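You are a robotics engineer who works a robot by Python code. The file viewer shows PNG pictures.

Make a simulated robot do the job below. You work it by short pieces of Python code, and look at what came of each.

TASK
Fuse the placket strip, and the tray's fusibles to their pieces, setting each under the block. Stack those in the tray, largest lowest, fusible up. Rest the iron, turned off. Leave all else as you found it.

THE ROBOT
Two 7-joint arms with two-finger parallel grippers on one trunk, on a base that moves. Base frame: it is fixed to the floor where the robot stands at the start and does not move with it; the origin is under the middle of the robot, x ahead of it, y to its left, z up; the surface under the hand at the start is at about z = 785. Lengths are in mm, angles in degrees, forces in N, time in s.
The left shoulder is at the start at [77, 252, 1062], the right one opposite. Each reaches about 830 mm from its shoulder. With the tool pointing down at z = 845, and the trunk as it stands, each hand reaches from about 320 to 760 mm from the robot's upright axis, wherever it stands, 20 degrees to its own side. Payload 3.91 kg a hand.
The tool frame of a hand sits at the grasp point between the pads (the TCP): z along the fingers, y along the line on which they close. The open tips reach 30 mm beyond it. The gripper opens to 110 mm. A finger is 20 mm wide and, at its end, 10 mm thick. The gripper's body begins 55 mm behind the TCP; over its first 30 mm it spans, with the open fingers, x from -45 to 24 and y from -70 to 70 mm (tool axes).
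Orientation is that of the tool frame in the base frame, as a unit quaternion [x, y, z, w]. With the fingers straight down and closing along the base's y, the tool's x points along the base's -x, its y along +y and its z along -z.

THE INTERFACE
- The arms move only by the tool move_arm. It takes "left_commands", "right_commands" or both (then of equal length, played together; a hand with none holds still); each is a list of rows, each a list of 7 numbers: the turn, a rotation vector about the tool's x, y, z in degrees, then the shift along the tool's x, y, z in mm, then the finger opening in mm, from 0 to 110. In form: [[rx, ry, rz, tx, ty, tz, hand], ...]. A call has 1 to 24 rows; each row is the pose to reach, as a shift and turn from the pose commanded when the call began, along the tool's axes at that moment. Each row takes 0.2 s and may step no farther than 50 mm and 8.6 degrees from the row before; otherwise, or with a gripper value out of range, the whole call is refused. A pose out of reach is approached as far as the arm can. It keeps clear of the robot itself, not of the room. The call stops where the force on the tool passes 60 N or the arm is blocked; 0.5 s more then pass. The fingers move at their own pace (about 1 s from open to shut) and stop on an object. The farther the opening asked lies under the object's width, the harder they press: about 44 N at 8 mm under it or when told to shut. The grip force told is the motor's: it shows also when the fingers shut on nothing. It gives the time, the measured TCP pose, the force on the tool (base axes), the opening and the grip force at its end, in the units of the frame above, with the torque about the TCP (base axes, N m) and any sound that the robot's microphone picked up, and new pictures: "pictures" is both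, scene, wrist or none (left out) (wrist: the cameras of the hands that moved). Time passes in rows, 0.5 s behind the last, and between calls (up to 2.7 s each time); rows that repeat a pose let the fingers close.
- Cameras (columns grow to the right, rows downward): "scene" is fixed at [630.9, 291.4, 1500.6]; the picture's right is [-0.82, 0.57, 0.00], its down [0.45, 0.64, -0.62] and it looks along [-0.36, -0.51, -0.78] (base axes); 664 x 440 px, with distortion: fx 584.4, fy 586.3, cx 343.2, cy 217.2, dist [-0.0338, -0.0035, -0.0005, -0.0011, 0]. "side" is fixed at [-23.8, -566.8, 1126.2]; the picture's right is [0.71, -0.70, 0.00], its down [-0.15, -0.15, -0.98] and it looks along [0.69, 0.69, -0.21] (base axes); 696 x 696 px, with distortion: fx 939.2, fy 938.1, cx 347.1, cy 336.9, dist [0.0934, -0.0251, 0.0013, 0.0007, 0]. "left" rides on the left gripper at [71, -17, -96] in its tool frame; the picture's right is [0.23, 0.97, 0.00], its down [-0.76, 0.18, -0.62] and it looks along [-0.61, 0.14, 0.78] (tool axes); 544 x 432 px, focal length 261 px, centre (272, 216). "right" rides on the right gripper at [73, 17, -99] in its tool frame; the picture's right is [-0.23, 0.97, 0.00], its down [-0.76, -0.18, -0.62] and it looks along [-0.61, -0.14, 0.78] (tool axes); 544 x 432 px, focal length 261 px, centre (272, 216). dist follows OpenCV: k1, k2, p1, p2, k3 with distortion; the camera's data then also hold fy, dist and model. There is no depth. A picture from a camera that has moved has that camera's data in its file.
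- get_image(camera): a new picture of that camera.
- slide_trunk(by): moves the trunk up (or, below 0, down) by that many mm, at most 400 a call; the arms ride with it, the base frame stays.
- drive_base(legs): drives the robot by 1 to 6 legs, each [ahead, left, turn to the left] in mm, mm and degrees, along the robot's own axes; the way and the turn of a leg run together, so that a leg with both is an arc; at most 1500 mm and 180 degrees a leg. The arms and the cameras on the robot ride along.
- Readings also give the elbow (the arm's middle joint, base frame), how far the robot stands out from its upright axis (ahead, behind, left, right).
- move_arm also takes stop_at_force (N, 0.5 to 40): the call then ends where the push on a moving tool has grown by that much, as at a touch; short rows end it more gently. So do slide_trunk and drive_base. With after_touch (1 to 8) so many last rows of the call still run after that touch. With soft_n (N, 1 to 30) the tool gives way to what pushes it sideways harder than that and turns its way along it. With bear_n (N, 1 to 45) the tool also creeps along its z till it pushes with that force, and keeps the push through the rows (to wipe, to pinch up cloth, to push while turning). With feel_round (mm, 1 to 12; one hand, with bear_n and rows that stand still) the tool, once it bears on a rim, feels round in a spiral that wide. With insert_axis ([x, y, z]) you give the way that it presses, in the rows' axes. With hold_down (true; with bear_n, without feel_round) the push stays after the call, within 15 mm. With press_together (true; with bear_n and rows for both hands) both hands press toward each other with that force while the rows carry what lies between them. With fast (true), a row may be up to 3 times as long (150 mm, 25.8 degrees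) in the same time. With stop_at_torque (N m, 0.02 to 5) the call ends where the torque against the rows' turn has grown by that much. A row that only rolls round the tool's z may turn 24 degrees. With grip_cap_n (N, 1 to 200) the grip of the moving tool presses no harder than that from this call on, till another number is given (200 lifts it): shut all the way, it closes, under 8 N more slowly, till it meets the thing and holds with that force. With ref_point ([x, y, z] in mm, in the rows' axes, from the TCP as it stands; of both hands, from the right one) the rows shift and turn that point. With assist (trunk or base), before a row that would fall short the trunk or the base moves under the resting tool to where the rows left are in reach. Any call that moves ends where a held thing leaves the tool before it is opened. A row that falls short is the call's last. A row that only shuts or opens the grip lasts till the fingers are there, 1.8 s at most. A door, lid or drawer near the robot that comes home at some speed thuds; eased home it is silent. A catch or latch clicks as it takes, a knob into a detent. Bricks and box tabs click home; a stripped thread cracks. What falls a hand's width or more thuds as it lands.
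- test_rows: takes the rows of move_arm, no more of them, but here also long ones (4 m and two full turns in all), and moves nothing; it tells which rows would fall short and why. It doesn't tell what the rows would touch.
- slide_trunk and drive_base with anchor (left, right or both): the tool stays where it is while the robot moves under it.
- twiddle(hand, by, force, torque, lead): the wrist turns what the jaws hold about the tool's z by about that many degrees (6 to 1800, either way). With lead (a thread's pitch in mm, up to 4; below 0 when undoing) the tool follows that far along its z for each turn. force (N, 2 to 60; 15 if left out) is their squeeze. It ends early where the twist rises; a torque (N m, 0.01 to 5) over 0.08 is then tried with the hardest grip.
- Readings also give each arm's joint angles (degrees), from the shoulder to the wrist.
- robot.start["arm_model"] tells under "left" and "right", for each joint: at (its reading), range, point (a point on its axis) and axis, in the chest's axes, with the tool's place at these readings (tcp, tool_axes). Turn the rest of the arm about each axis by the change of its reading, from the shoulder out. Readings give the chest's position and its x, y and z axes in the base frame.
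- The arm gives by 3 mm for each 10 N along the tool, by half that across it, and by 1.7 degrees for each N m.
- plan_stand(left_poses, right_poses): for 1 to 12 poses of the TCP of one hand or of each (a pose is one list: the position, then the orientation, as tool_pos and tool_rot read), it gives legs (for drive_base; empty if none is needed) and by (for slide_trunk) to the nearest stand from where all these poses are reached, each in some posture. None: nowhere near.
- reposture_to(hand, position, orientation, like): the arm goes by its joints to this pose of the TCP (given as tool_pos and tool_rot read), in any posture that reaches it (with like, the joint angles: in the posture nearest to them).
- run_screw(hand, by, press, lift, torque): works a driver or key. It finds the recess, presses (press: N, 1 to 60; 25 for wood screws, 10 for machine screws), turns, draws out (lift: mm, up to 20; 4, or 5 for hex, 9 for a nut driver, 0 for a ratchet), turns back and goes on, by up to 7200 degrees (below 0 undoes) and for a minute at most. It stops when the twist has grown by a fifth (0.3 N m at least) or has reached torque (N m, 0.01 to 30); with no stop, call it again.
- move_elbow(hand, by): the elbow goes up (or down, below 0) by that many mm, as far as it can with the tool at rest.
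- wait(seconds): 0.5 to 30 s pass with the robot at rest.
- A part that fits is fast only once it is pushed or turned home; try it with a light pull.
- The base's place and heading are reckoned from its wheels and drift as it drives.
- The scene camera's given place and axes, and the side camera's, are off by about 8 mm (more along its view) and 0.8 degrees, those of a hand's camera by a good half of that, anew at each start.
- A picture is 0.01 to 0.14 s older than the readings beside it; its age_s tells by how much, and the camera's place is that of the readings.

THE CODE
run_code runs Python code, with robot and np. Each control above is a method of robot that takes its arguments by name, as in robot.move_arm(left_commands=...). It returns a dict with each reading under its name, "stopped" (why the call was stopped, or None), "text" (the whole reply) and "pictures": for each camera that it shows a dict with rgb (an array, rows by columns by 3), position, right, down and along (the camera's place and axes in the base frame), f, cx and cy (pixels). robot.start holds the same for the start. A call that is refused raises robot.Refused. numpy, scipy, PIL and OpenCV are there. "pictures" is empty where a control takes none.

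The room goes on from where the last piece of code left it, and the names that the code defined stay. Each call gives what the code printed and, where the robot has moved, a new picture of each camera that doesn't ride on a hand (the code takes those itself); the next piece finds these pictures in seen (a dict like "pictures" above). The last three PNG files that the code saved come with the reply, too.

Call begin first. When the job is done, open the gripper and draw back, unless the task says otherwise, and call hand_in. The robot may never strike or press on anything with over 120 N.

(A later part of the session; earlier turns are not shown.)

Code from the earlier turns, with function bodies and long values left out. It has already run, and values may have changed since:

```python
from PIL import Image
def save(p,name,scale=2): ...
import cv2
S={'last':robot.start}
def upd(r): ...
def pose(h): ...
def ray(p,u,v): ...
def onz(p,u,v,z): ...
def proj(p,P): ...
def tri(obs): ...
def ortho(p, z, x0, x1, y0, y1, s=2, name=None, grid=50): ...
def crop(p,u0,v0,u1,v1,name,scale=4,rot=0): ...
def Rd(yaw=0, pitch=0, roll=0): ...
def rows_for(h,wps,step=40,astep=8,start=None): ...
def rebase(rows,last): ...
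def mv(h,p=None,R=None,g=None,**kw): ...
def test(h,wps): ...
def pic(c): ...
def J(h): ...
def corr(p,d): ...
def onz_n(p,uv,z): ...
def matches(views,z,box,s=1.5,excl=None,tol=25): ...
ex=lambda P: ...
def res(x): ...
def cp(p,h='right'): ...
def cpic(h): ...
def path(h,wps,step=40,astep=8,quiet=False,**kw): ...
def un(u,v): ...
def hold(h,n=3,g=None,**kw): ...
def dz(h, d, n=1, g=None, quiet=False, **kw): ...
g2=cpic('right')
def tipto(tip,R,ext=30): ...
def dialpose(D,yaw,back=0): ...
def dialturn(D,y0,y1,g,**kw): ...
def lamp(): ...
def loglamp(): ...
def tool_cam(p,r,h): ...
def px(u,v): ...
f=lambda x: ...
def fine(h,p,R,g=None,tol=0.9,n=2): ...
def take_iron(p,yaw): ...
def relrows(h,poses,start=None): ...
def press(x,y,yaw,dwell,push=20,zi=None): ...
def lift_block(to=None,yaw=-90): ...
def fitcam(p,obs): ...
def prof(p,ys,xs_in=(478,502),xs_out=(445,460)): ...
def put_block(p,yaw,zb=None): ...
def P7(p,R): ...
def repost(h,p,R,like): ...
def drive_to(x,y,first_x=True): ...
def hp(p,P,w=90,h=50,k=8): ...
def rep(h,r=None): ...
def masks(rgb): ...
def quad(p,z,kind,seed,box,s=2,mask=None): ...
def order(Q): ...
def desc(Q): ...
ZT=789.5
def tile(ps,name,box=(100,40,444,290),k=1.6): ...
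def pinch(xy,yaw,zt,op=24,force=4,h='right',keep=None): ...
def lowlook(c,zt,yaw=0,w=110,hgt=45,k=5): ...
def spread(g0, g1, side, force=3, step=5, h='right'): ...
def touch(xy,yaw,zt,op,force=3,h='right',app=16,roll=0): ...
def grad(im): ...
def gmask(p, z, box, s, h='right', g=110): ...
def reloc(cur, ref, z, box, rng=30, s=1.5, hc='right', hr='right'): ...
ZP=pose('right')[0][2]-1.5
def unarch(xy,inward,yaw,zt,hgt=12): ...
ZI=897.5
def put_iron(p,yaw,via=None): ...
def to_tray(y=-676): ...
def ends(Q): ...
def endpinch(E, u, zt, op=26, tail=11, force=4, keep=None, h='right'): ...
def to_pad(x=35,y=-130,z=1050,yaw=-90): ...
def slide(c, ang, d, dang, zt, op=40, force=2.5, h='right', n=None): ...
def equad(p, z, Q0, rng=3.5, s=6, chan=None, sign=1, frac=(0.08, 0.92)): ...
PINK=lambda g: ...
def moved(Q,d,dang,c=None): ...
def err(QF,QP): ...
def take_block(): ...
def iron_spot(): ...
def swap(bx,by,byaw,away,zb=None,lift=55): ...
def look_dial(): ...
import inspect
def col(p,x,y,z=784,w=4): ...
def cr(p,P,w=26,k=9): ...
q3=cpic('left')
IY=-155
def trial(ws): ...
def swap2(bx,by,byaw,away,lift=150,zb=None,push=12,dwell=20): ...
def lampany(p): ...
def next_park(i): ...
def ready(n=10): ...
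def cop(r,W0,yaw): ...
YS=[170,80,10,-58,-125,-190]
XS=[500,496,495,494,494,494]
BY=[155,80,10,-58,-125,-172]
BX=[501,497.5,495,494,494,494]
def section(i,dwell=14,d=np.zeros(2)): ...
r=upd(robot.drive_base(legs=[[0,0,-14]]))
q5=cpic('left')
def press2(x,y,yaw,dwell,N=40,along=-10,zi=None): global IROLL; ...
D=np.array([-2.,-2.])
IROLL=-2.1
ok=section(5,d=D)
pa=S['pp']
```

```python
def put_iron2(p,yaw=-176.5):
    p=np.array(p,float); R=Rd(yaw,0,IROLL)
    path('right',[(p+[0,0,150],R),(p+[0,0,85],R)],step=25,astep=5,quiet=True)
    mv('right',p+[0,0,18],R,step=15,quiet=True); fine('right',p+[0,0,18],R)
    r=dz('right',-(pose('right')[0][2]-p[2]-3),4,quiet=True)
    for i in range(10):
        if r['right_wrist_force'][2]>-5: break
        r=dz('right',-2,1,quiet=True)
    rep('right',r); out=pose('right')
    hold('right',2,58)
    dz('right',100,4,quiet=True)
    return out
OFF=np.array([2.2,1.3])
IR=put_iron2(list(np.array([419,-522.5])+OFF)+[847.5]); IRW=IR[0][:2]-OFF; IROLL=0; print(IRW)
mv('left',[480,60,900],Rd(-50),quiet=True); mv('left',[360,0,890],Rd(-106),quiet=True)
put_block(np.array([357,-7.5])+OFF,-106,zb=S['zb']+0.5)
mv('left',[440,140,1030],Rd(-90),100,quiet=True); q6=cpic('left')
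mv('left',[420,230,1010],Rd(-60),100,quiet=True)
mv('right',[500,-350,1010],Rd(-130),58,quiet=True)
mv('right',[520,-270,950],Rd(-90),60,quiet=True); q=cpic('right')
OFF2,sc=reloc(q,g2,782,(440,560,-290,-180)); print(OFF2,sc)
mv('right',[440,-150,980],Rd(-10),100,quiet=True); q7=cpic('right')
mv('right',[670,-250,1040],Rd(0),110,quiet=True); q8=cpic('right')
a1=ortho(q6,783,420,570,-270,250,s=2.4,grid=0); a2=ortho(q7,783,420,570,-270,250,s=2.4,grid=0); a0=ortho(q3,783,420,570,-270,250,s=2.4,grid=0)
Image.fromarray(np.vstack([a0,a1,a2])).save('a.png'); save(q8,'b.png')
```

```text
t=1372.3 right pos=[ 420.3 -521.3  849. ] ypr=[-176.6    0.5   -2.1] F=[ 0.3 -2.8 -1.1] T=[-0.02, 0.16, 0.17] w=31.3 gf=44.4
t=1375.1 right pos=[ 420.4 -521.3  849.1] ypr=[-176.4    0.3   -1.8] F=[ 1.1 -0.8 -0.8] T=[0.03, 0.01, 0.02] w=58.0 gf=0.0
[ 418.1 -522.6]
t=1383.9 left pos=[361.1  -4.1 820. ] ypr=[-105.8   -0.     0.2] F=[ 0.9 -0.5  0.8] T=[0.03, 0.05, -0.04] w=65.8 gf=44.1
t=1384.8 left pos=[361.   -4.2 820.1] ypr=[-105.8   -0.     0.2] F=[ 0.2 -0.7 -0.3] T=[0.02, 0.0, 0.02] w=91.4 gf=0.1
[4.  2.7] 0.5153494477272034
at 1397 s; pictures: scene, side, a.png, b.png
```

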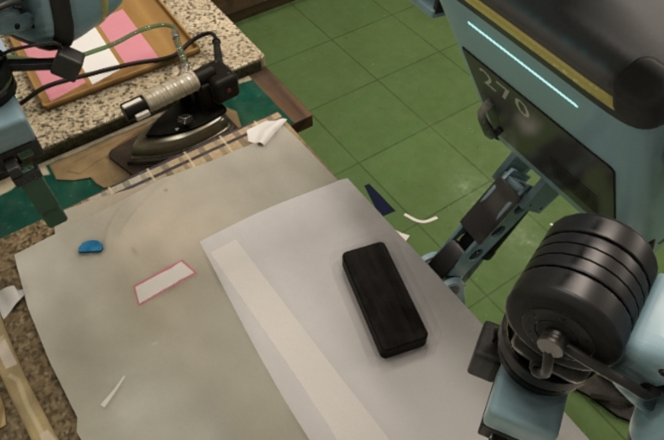

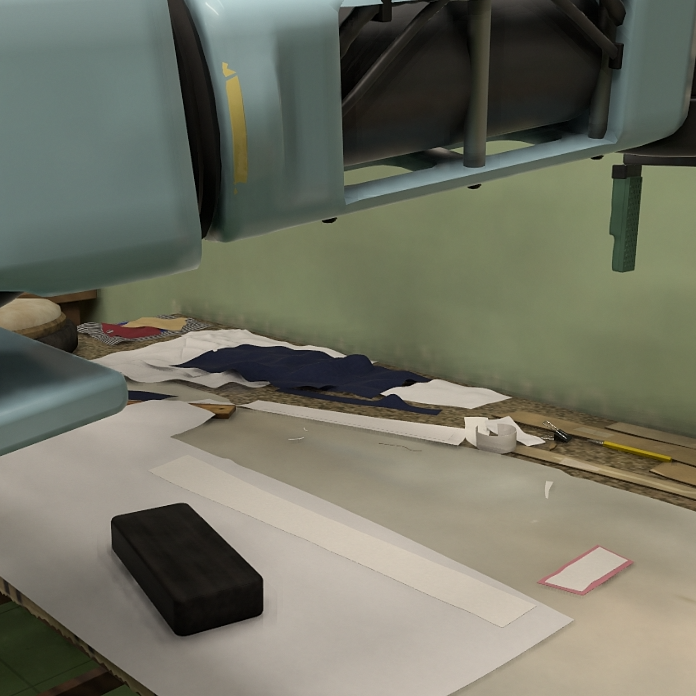

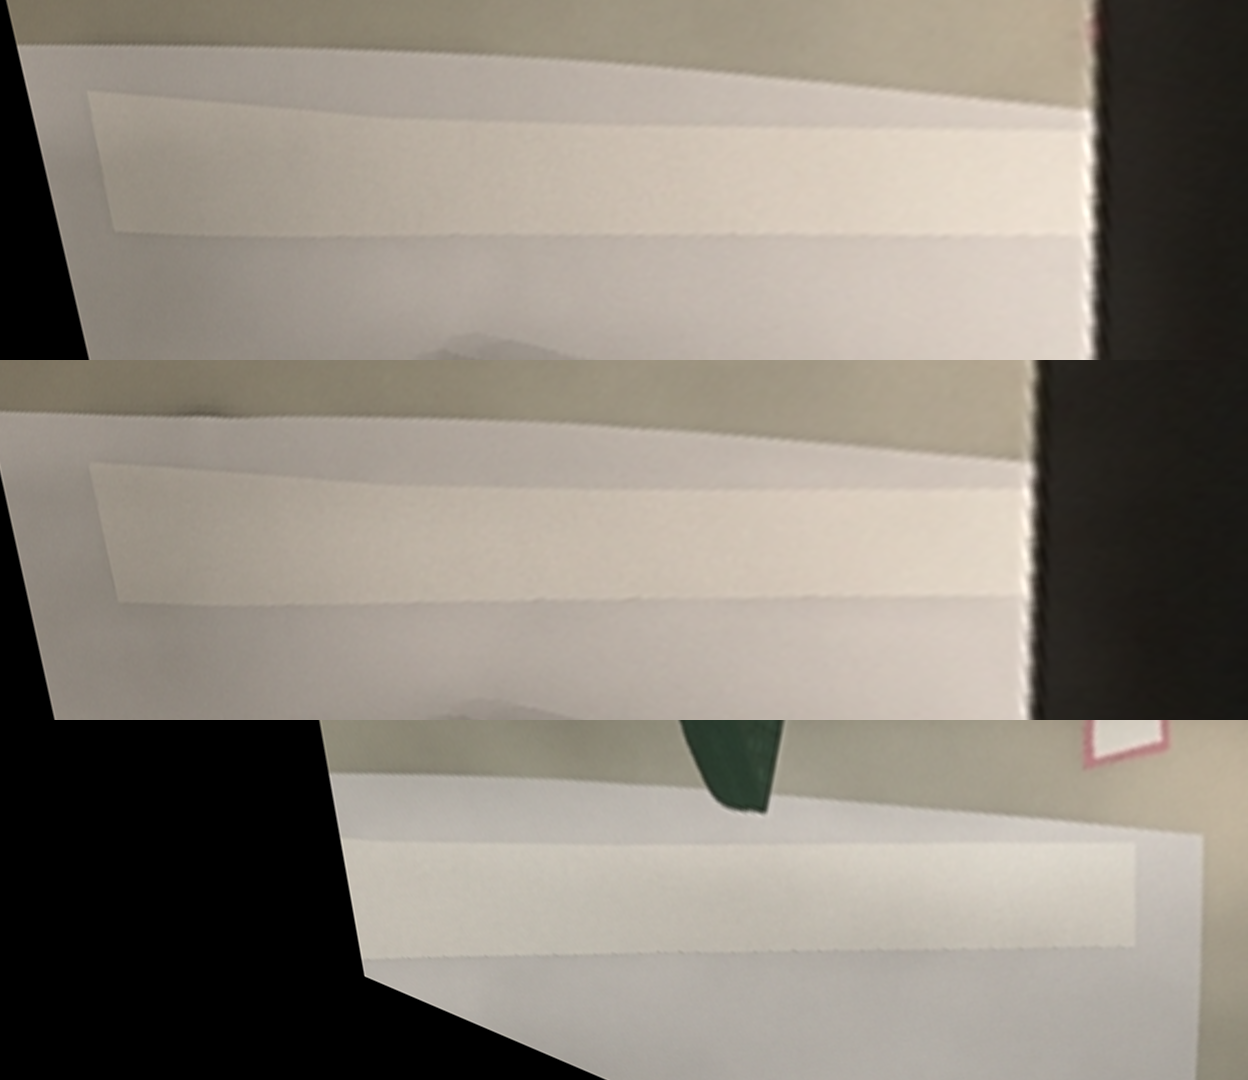

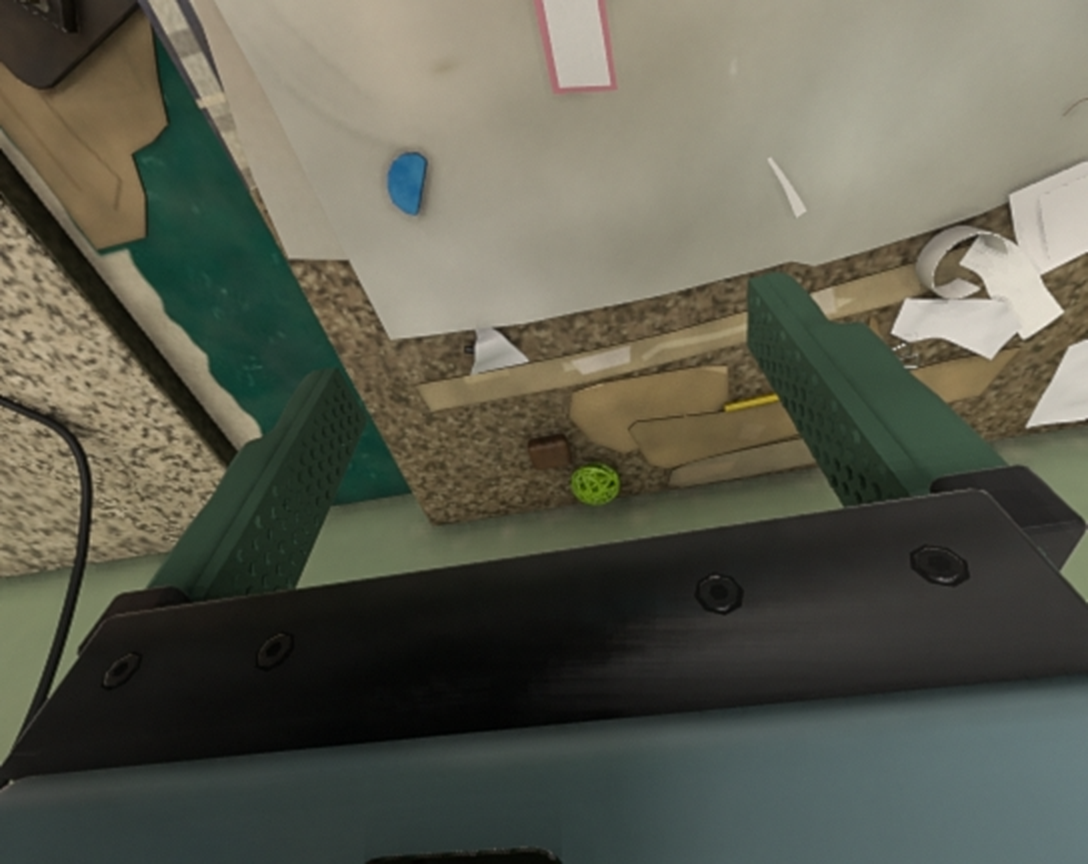

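```python
OFF=OFF2; IRW=IR[0][:2]-OFF
mv('right',[500,-200,960],Rd(-40),40,quiet=True); mv('right',[492,-200,900],Rd(0),70,quiet=True); u0=cpic('right')
slide([494,-195],90,[-3.0,0],0,ZP+1,op=24)
mv('right',[492,-200,900],Rd(0),70,quiet=True); u1=cpic('right')
def prof(p,y):
    im=ortho(p,783,455,545,y-8,y+8,s=5,grid=0).astype(float).mean(1); b=im[:,2]/im.sum(1); g=np.gradient(cv2.GaussianBlur(b[:,None],(0,0),2)[:,0]); xs=545-np.arange(len(g))/5
    out=[]
    for lo,hi,sg in ((517,535,1),(505,521,-1),(462,482,1)):
        m=(xs>lo)&(xs<hi); out.append(round(float(xs[m][np.argmax(sg*g[m])]),1))
    return out
print([prof(u0,y) for y in (-212,-195)],[prof(u1,y) for y in (-212,-195)])
Image.fromarray(np.hstack([ortho(q,783,450,560,-265,-150,s=5,grid=0) for q in (u0,u1)])).save('a.png')
```

```text
t=1404.1 right pos=[ 494.  -195.3  817.3] ypr=[-0.1 -0.1  0.3] F=[-1.6 -0.5  3.9] T=[-0.1, 0.03, 0.0] w=23.8 gf=0.1
t=1405.1 right pos=[ 492.6 -193.8  817.1] ypr=[-0.1 -0.1  0.3] F=[2.2 0.7 1.3] T=[-0.05, -0.03, 0.03] w=23.8 gf=0.0
[[525.0, 517.8, 473.6], [526.8, 517.6, 473.6]] [[523.6, 516.8, 472.2], [525.6, 516.8, 472.0]]
at 1408 s; pictures: scene, side, a.png
```

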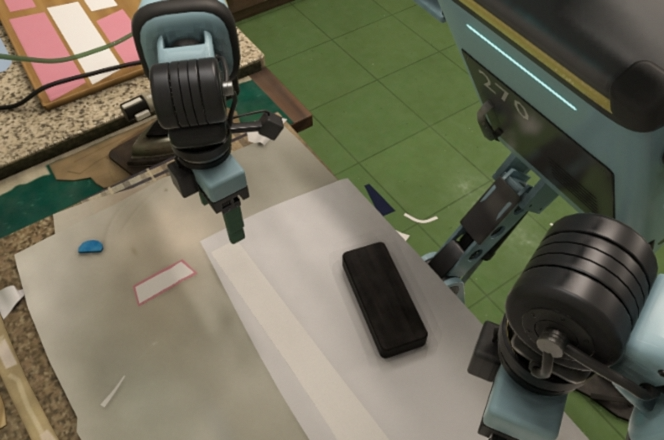

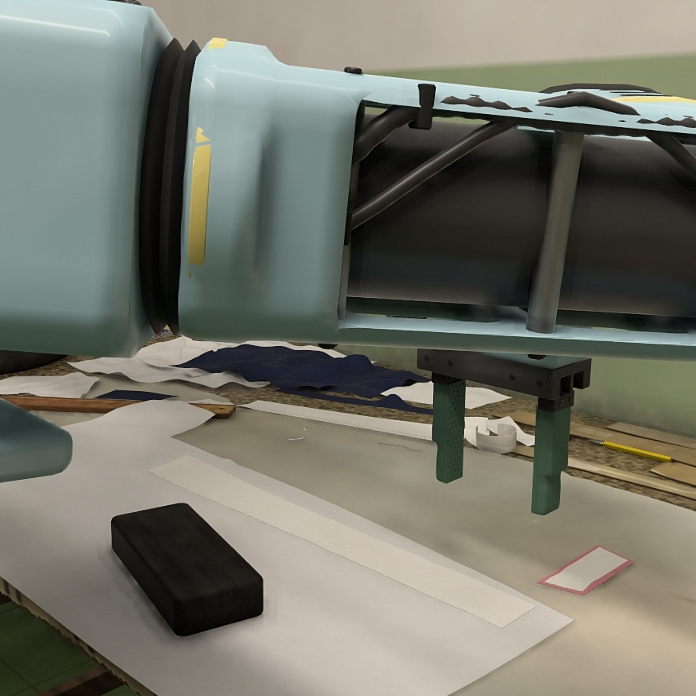

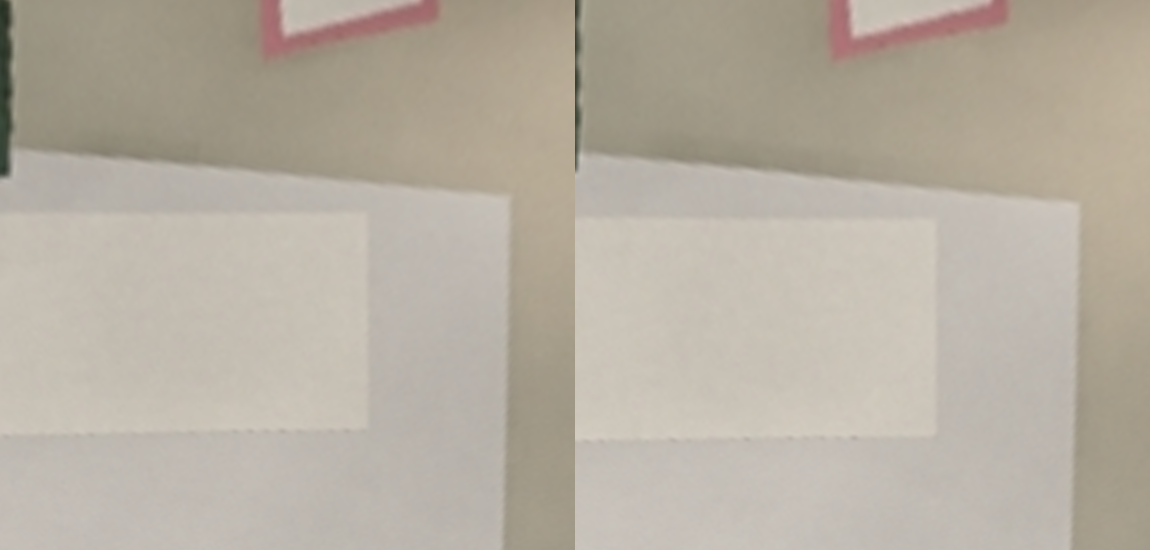

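```python
mv('right',[590,-215,920],Rd(-90),60,quiet=True); k=cpic('right')
QP4=equad(k,784,quad(k,784,'pink',(593,-215),(520,670,-270,-160),s=4),chan=PINK,rng=2); d4=desc(QP4); print(d4)
c=QP4.mean(0)
touch(c,-90,ZP+1,44,2.5,app=12)
p0,Ra=pose('right')
pts=[np.array([-15*t,-62*t]) for t in np.linspace(0,1,7)[1:]]+[np.array([-15-60*t,-62-26*t]) for t in np.linspace(0,1,7)[1:]]+[np.array([-75-95*t,-88]) for t in np.linspace(0,1,10)[1:]]
pts.append(pts[-1])
rows=[[0,0,0]+[float(v) for v in Ra.inv().apply([p[0],p[1],0])[:2]]+[0,44] for p in pts]
r=upd(robot.move_arm(right_commands=rows,bear_n=2.5)); rep('right')
dz('right',4,2,quiet=True); dz('right',20,2,quiet=True)
mv('right',[425,-300,930],Rd(-90),70,quiet=True); k=cpic('right'); J('right')
ortho(k,784,300,560,-390,-220,s=3.5,name='a.png')
```

```text
{'c': array([ 594.1, -219.6]), 'ang': -179.04, 'L': 93.2, 'l': 78.7, 'W': 35.5}
t=1415.4 right pos=[ 593.5 -219.9  815.7] ypr=[-89.8  -0.1   0.1] F=[-0.2 -0.7  2.5] T=[-0.05, 0.02, -0.01] w=44.4 gf=0.2
t=1420.2 right pos=[ 423.  -306.5  816.3] ypr=[-90.3  -0.    0.2] F=[1.8 0.8 2.8] T=[0.02, -0.03, 0.01] w=44.4 gf=0.0
right [110.8, 60.0, -79.5, 123.5, -91.4, 95.0, -30.1] elbow [245.3, -550.4, 1093.9] chest [66.5, -14.8, 1124.0] base [13.4, -12.9, -3.0]
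at 1423 s; pictures: scene, side, a.png
```

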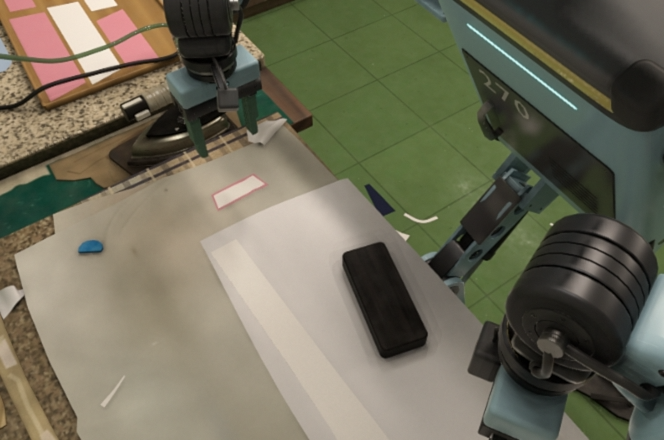

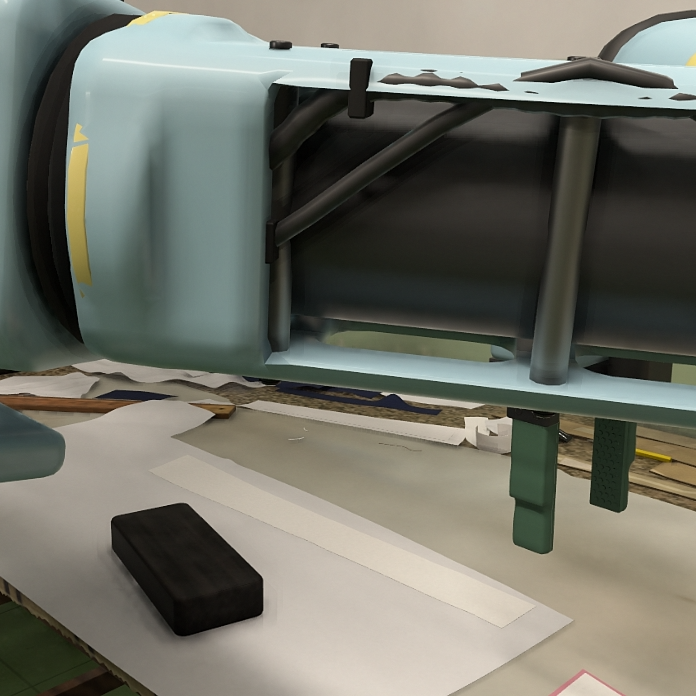

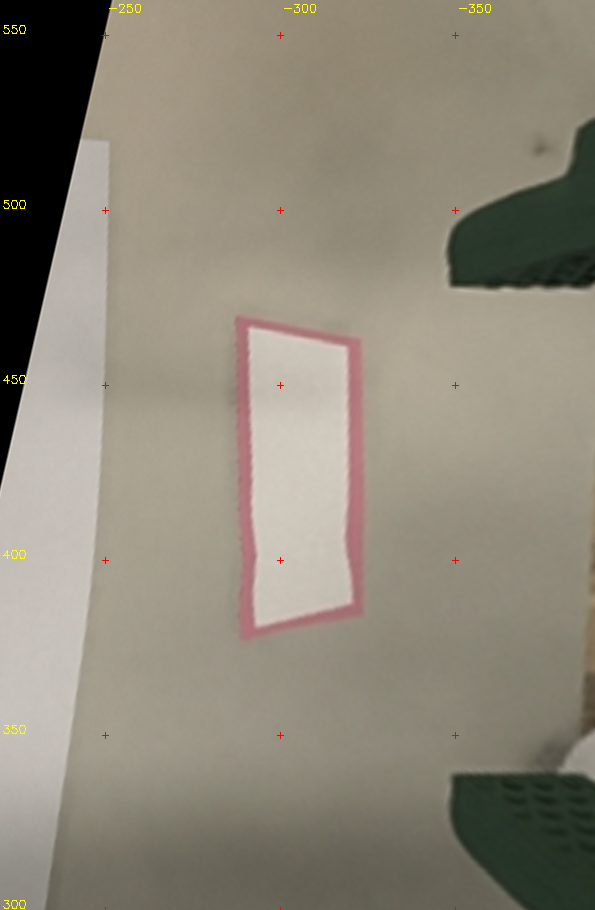

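```python
r=upd(robot.drive_base(legs=[[0,0,3]])); print(r['robot x, y, heading'])
mv('left',[400,200,1030],Rd(-60),60,quiet=True)
to_tray()
print(pose('right')[0],pose('left')[0]); J('right')
mv('right',[430,-960,1040],Rd(0),110); t1=cpic('right')
save(t1,'a.png'); ortho(t1,758,260,660,-1250,-660,s=1.8,name='b.png')
```

```text
[18.8, -13.6, 0.1]
base [-79.1, -676.3, -0.6] None
[ 369.2 -915.1 1039.4] [ 308.4 -472.1 1031.1]
right [116.2, 48.0, -66.0, 113.4, -82.4, 111.0, -113.5] elbow [225.0, -1162.4, 1115.8] chest [-30.1, -677.4, 1123.0] base [-79.1, -676.3, -0.6]
t=1435.8 right pos=[ 429.6 -959.4 1040.4] ypr=[-0.2 -0.1  0.1] F=[ 0.  -0.6 -0.4] T=[-0.03, -0.02, 0.02] w=110.2 gf=0.2
at 1436 s; pictures: scene, side, a.png, b.png
```

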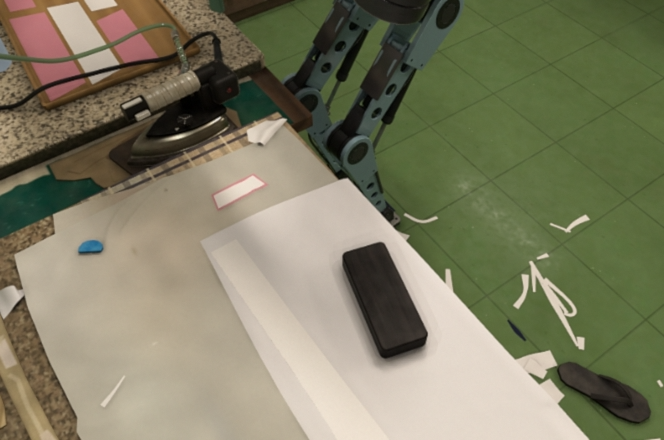

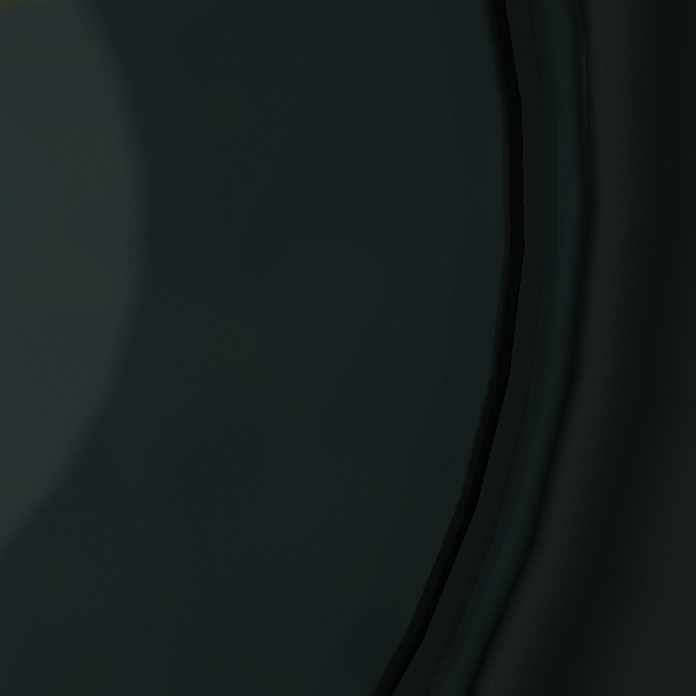

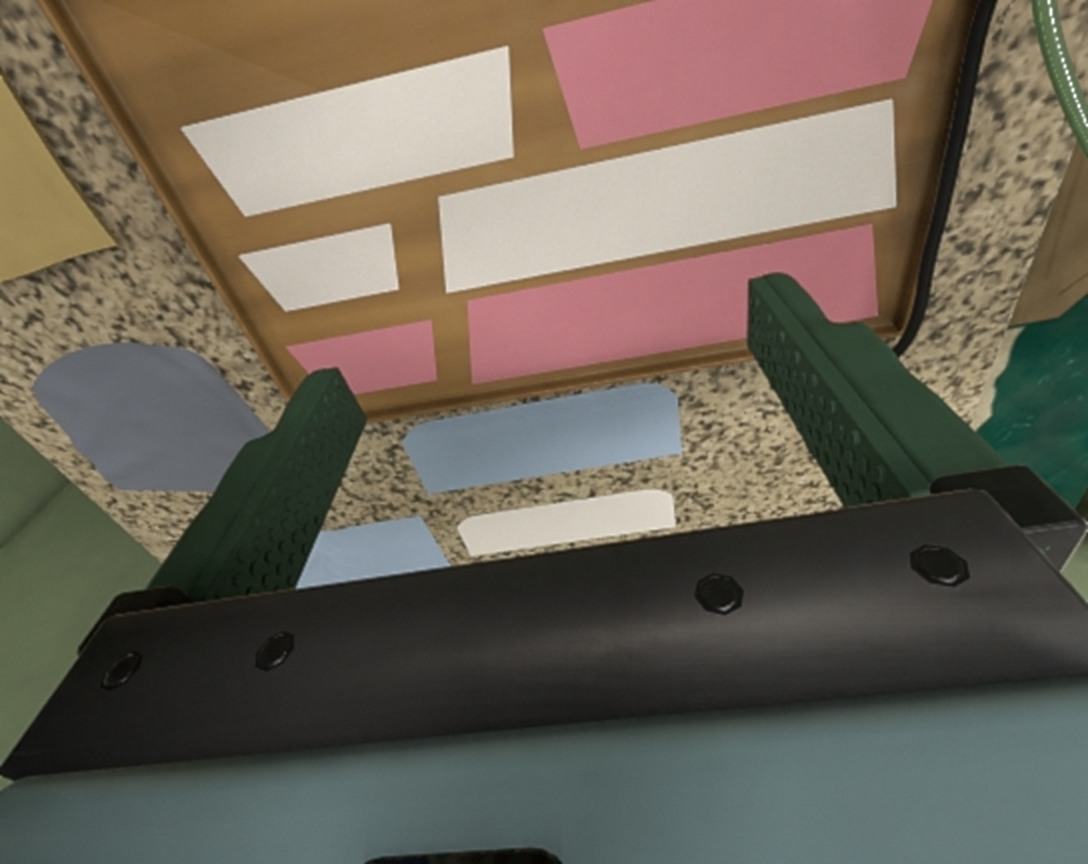

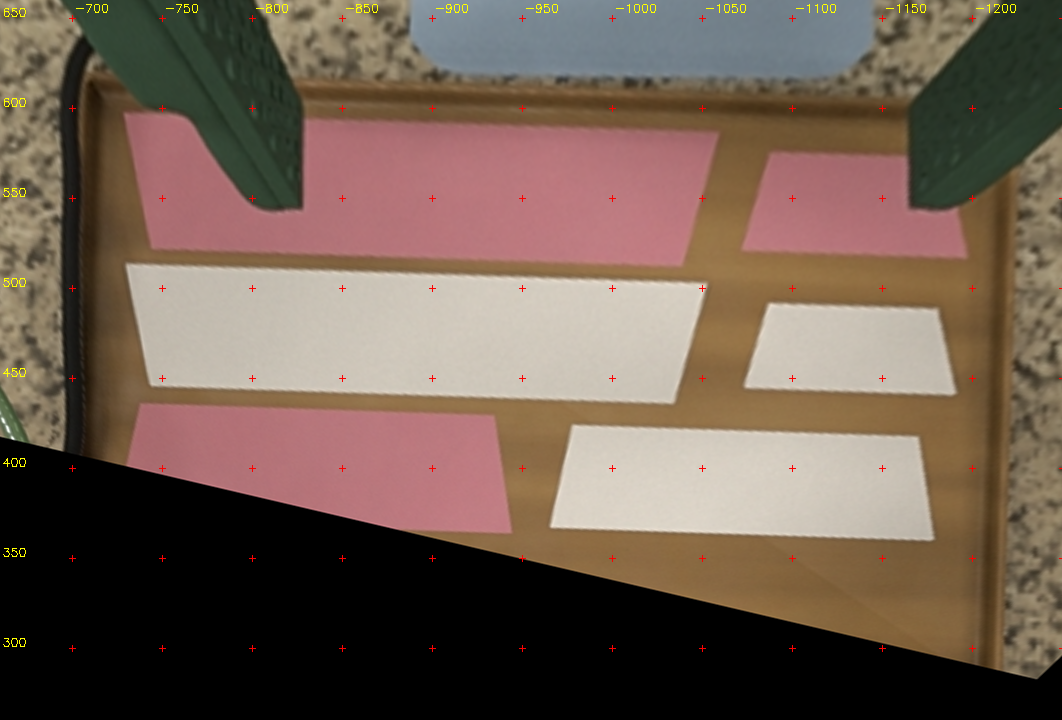

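```python
drive_to(-70,-760,first_x=False)
mv('right',[470,-900,1010],Rd(0),110,quiet=True); t2=cpic('right')
Q=quad(t2,758,'pink',(555,-890),(490,630,-1066,-700),s=2); print(Q,desc(Q))
mv('right',[520,-1000,900],Rd(0),110,quiet=True); t3=cpic('right')
ortho(t3,758,490,630,-1110,-900,s=4.5,name='a.png',grid=20)
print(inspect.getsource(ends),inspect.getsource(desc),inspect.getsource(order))
test('right',[([550,-1025,788],Rd(-1.6)),([550,-1025,1000],Rd(-1.6)),([550,-1000,1160],Rd(-1.6)),([300,-1050,1160],Rd(-1.6))])
print(S['last']['trunk travel left (down, up)'])
```

```text
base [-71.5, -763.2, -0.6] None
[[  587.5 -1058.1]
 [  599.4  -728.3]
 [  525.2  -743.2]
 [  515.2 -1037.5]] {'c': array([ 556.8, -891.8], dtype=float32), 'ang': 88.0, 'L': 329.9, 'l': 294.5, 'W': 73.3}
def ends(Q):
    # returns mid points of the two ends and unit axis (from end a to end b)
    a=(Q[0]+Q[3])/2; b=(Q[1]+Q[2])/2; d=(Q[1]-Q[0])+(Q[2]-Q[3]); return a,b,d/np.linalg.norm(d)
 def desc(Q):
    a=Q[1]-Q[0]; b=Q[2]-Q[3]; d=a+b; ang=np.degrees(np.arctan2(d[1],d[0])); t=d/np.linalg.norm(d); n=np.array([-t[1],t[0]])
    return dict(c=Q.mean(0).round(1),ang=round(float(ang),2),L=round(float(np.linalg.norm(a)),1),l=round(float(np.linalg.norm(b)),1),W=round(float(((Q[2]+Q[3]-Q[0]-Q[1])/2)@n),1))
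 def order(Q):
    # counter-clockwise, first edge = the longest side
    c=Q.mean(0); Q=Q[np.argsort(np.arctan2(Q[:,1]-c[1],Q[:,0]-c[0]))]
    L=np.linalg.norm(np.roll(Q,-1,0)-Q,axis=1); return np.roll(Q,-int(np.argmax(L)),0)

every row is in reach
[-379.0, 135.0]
at 1441 s; pictures: scene, side, a.png
```

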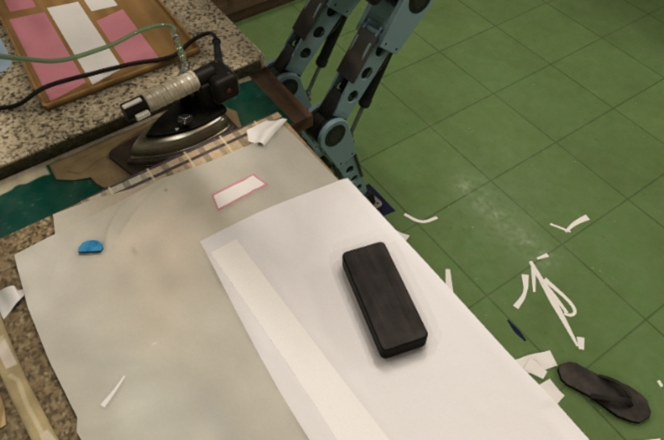

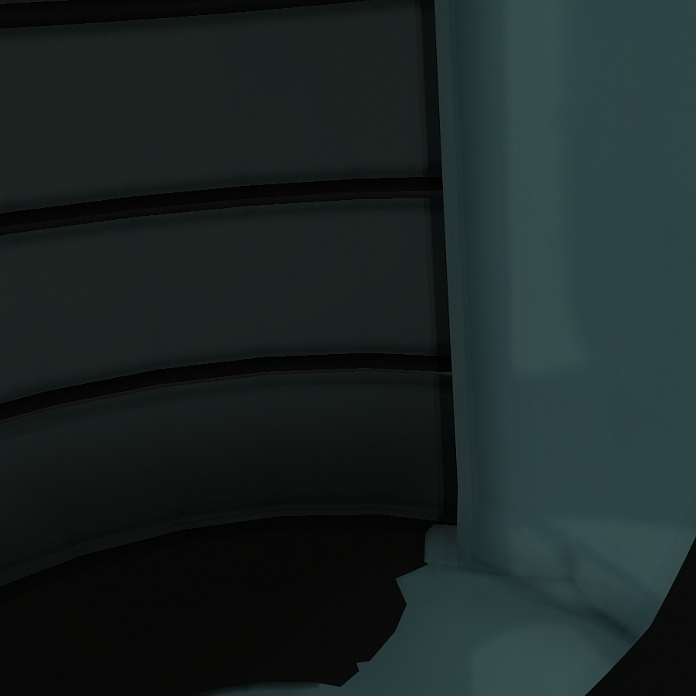

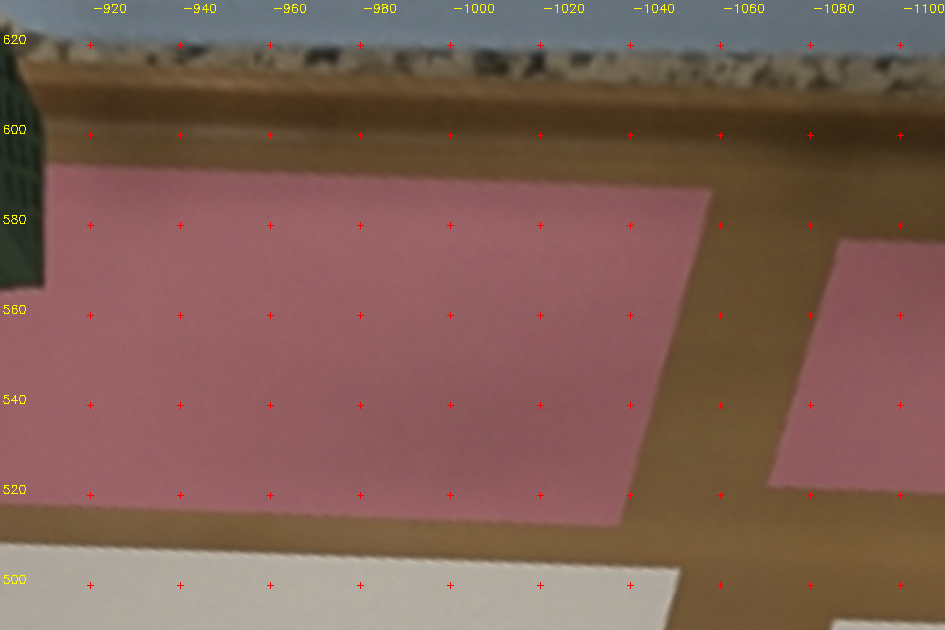

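```python
u=np.array([np.cos(np.radians(88.1)),np.sin(np.radians(88.1))]); keep=[]
yw=endpinch([551.3,-1048],u,ZT,op=26,tail=14,force=4,keep=keep)
dz('right',12,3,quiet=True); keep.append(cpic('right'))
dz('right',40,4,quiet=True); keep.append(cpic('right')); rep('right')
Image.fromarray(np.vstack([np.hstack([k['rgb'] for k in keep[:2]]),np.hstack([k['rgb'] for k in keep[2:]])])).resize((1400,1112),Image.LANCZOS).save('a.png')
```

```text
t=1445.3 right pos=[  552.3 -1019.9   791. ] ypr=[-1.9  0.1  0. ] F=[-0.6 -0.7  4.3] T=[-0.05, 0.0, 0.01] w=25.7 gf=0.1
t=1447.1 right pos=[  553.4 -1008.7   791.9] ypr=[-2.2  0.3  0. ] F=[-0.1 -1.7  4. ] T=[-0.01, 0.0, 0.03] w=0.6 gf=43.8
t=1449.2 right pos=[  551.4 -1007.9   841.7] ypr=[-2.2  0.2  0. ] F=[ 0.3 -0.2  0.1] T=[0.01, -0.04, 0.03] w=0.6 gf=44.1
at 1449 s; pictures: scene, side, a.png
```

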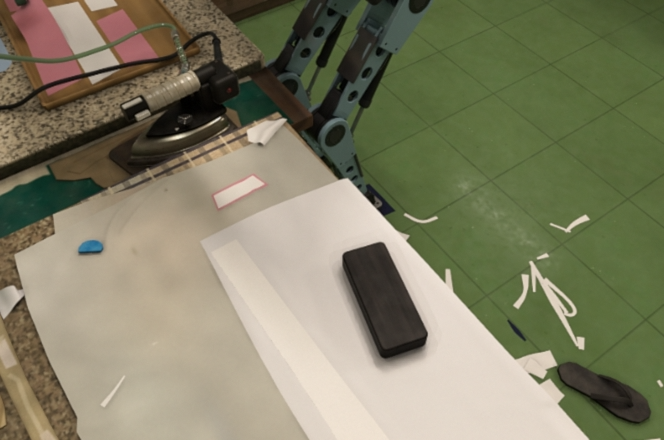

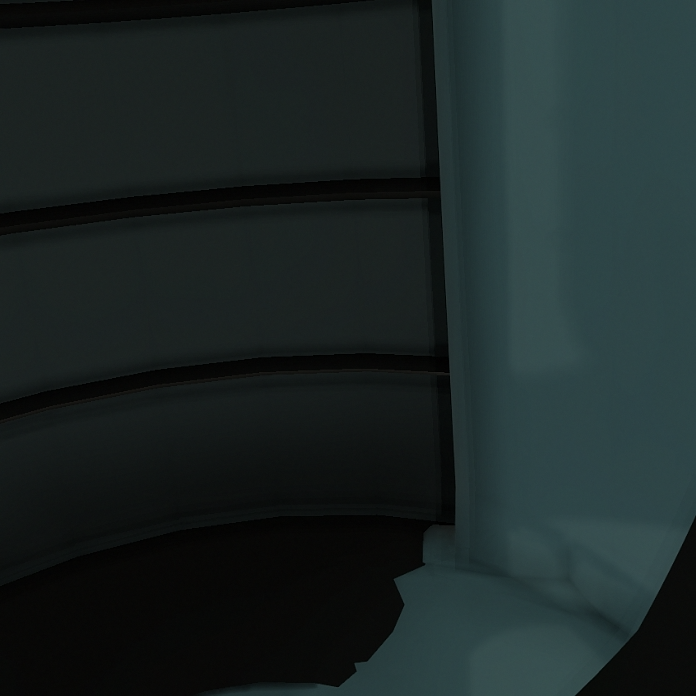

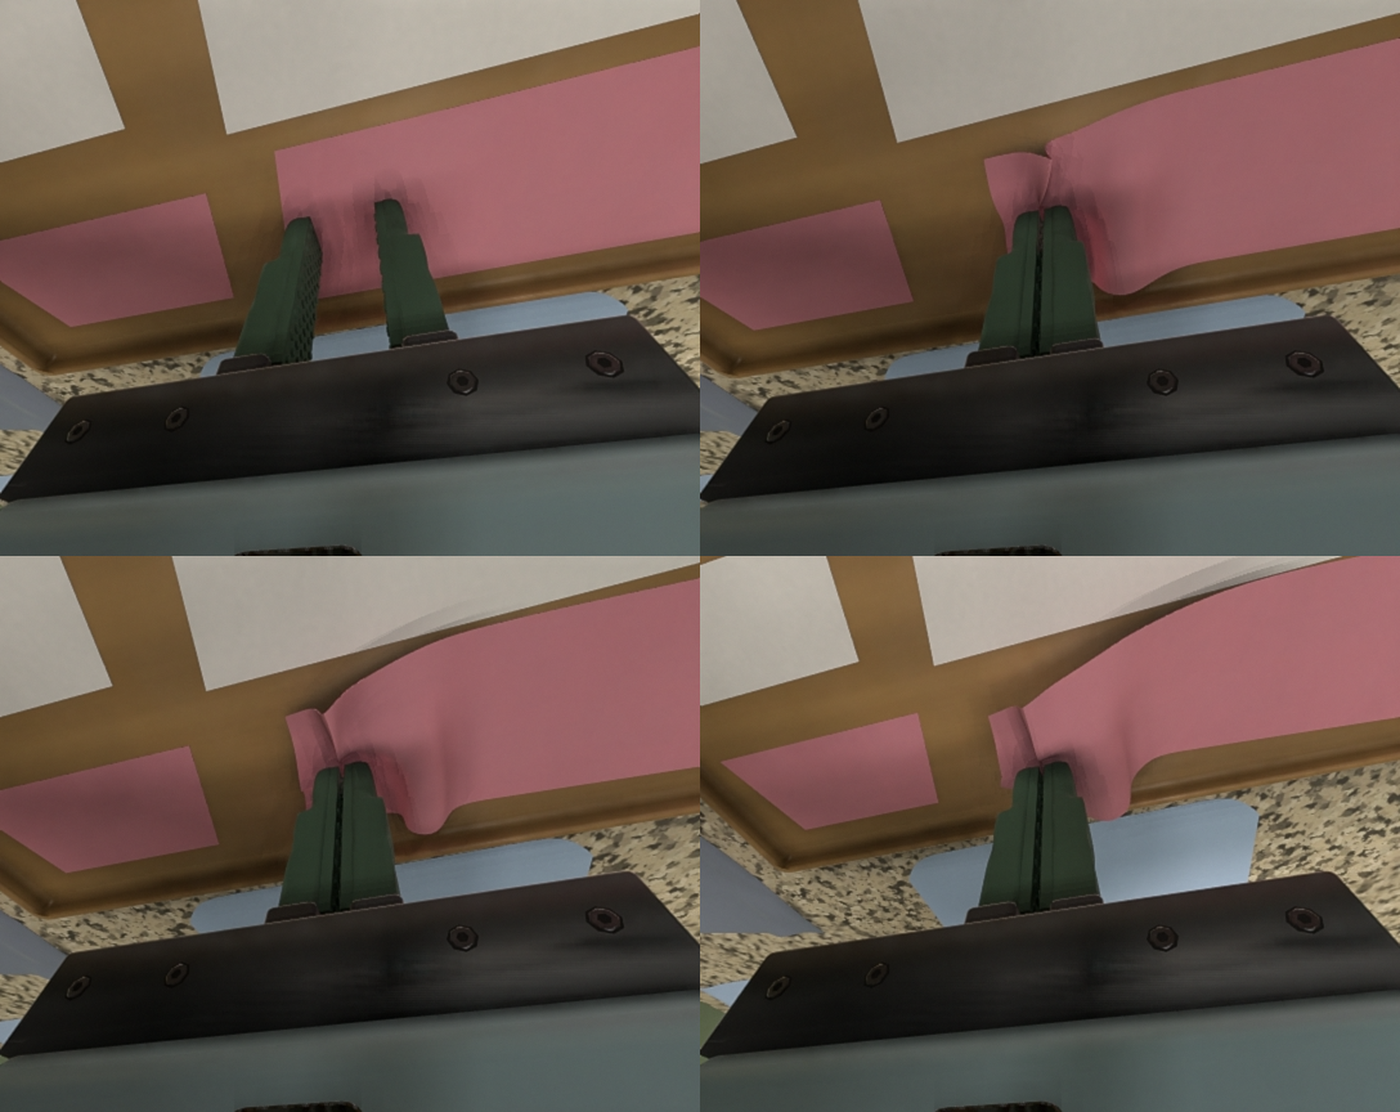

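```python
r=path('right',[([556,-990,900],Rd(-2)),([560,-940,1020],Rd(-2)),([560,-915,1160],Rd(-2))],step=14)
upd(robot.wait(seconds=1)); J('right')
k=cpic('right'); s=pic('scene')
mv('left',[330,-640,1030],Rd(-50,35),90,quiet=True); kl=cpic('left'); J('left')
Image.fromarray(np.hstack([k['rgb'],kl['rgb']])).resize((1632,648),Image.LANCZOS).save('a.png')
```

```text
t=1455.5 right pos=[ 561.4 -912.6 1159.2] ypr=[-2.1  0.  -0.3] F=[-0.7 -0.4  0.2] T=[0.0, 0.01, 0.04] w=0.6 gf=44.0
right [138.6, 9.0, -83.0, 40.1, -84.8, 111.8, -145.5] elbow [303.8, -1041.9, 1232.9] chest [-20.0, -761.1, 1125.2] base [-71.5, -763.3, -0.6]
left [116.8, 54.9, -71.9, 140.9, 80.8, -73.3, 39.2] elbow [219.9, -254.0, 1117.9] chest [-20.1, -761.0, 1125.2] base [-71.5, -763.3, -0.6]
at 1458 s; pictures: scene, side, a.png
```

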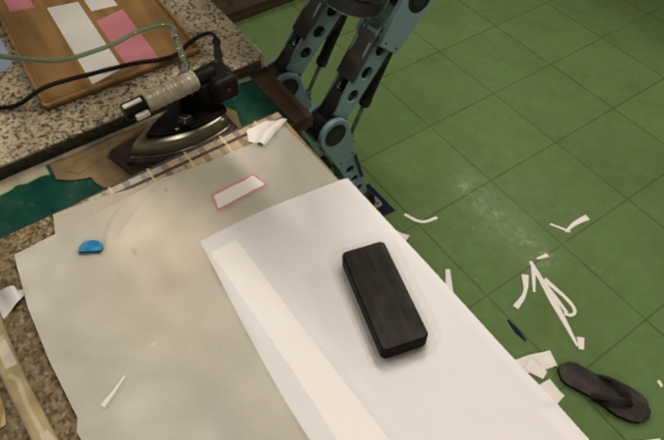

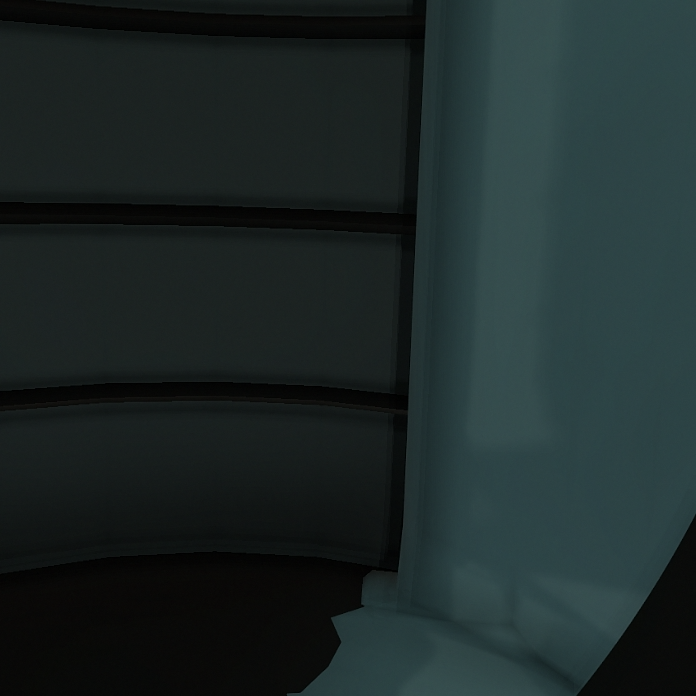

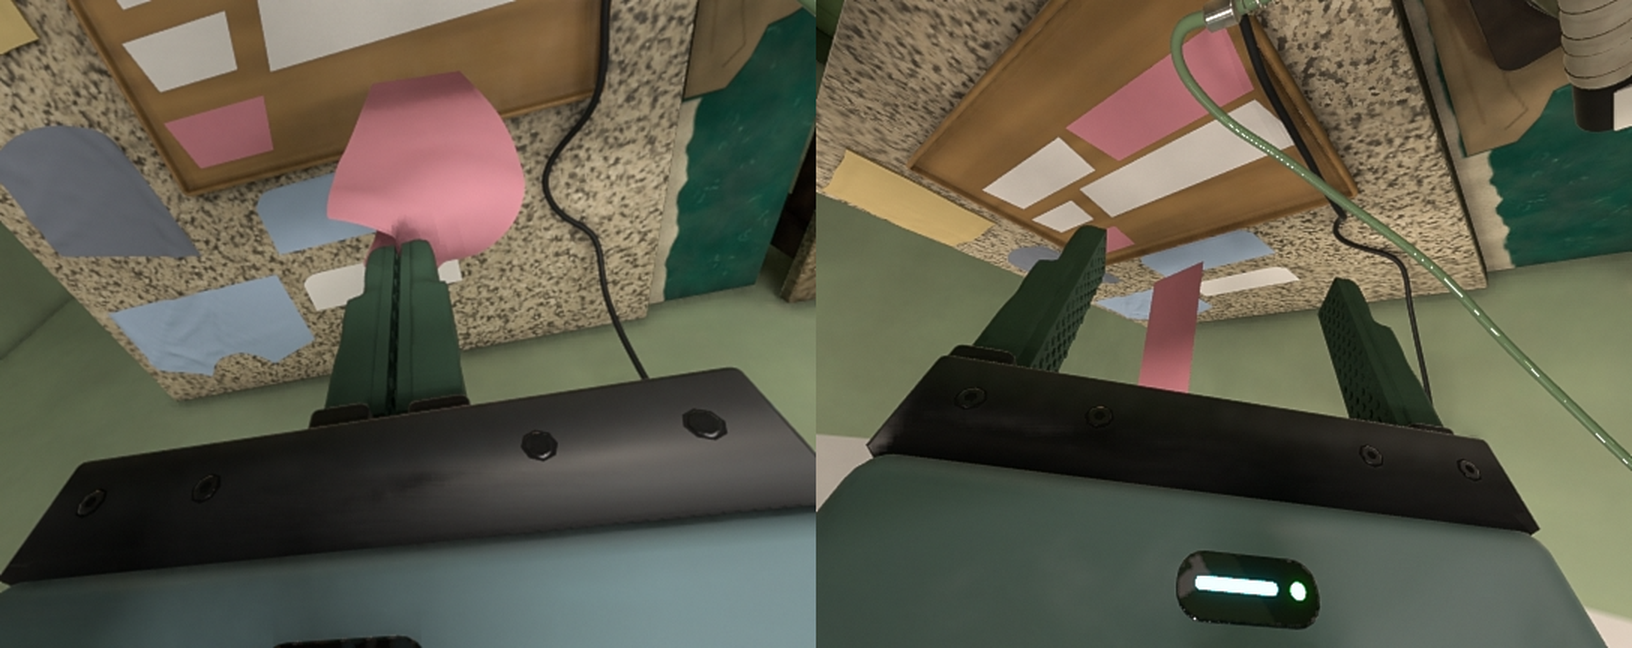

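```python
def carry_to_pad(z=1160,bx=105,by=-120,lz=1030):
    b=S['last']['robot x, y, heading']
    mv('left',[b[0]+380,b[1]+230,lz],Rd(-60),60,quiet=True)
    r=mv('right',[b[0]+335,b[1]-290,z],None,step=15); J('right')
    if r['bad']: return False
    drive_to(b[0],by,first_x=False)
    b=S['last']['robot x, y, heading']
    r=mv('right',[b[0]+430,b[1]-130,z],None,step=15,quiet=True)
    drive_to(bx,by); return True
ok=carry_to_pad()
print(pose('right')[0],pose('left')[0])
r=mv('right',[605,-60,1160],Rd(-2),step=15); J('right'); upd(robot.wait(seconds=2))
k=cpic('right'); save(k,'a.png',1.5)
```

```text
t=1467.7 right pos=[  264.9 -1055.1  1159.6] ypr=[-2.2  0.1 -0.2] F=[-0.3 -0.3 -0.3] T=[0.01, 0.02, 0.03] w=0.6 gf=43.9
right [153.9, 63.4, -83.2, 122.7, -54.1, 112.2, -111.2] elbow [130.9, -1300.6, 1217.6] chest [-19.4, -760.6, 1124.8] base [-71.5, -763.3, -0.6]
base [-68.6, -117.4, -0.6] None
base [105.2, -117.5, -0.7] None
[ 534.9 -249.  1160.7] [ 484.3  108.1 1030.8]
t=1482.4 right pos=[ 604.9  -58.6 1159.6] ypr=[-1.9  0.1  0. ] F=[ 0.3  1.1 -0.1] T=[0.05, -0.05, 0.04] w=0.6 gf=44.4
right [145.6, -4.2, -87.7, 60.2, -66.3, 103.2, -111.0] elbow [463.7, -322.6, 1270.2] chest [156.9, -118.1, 1126.7] base [105.4, -117.4, -0.7]
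at 1485 s; pictures: scene, side, a.png
```

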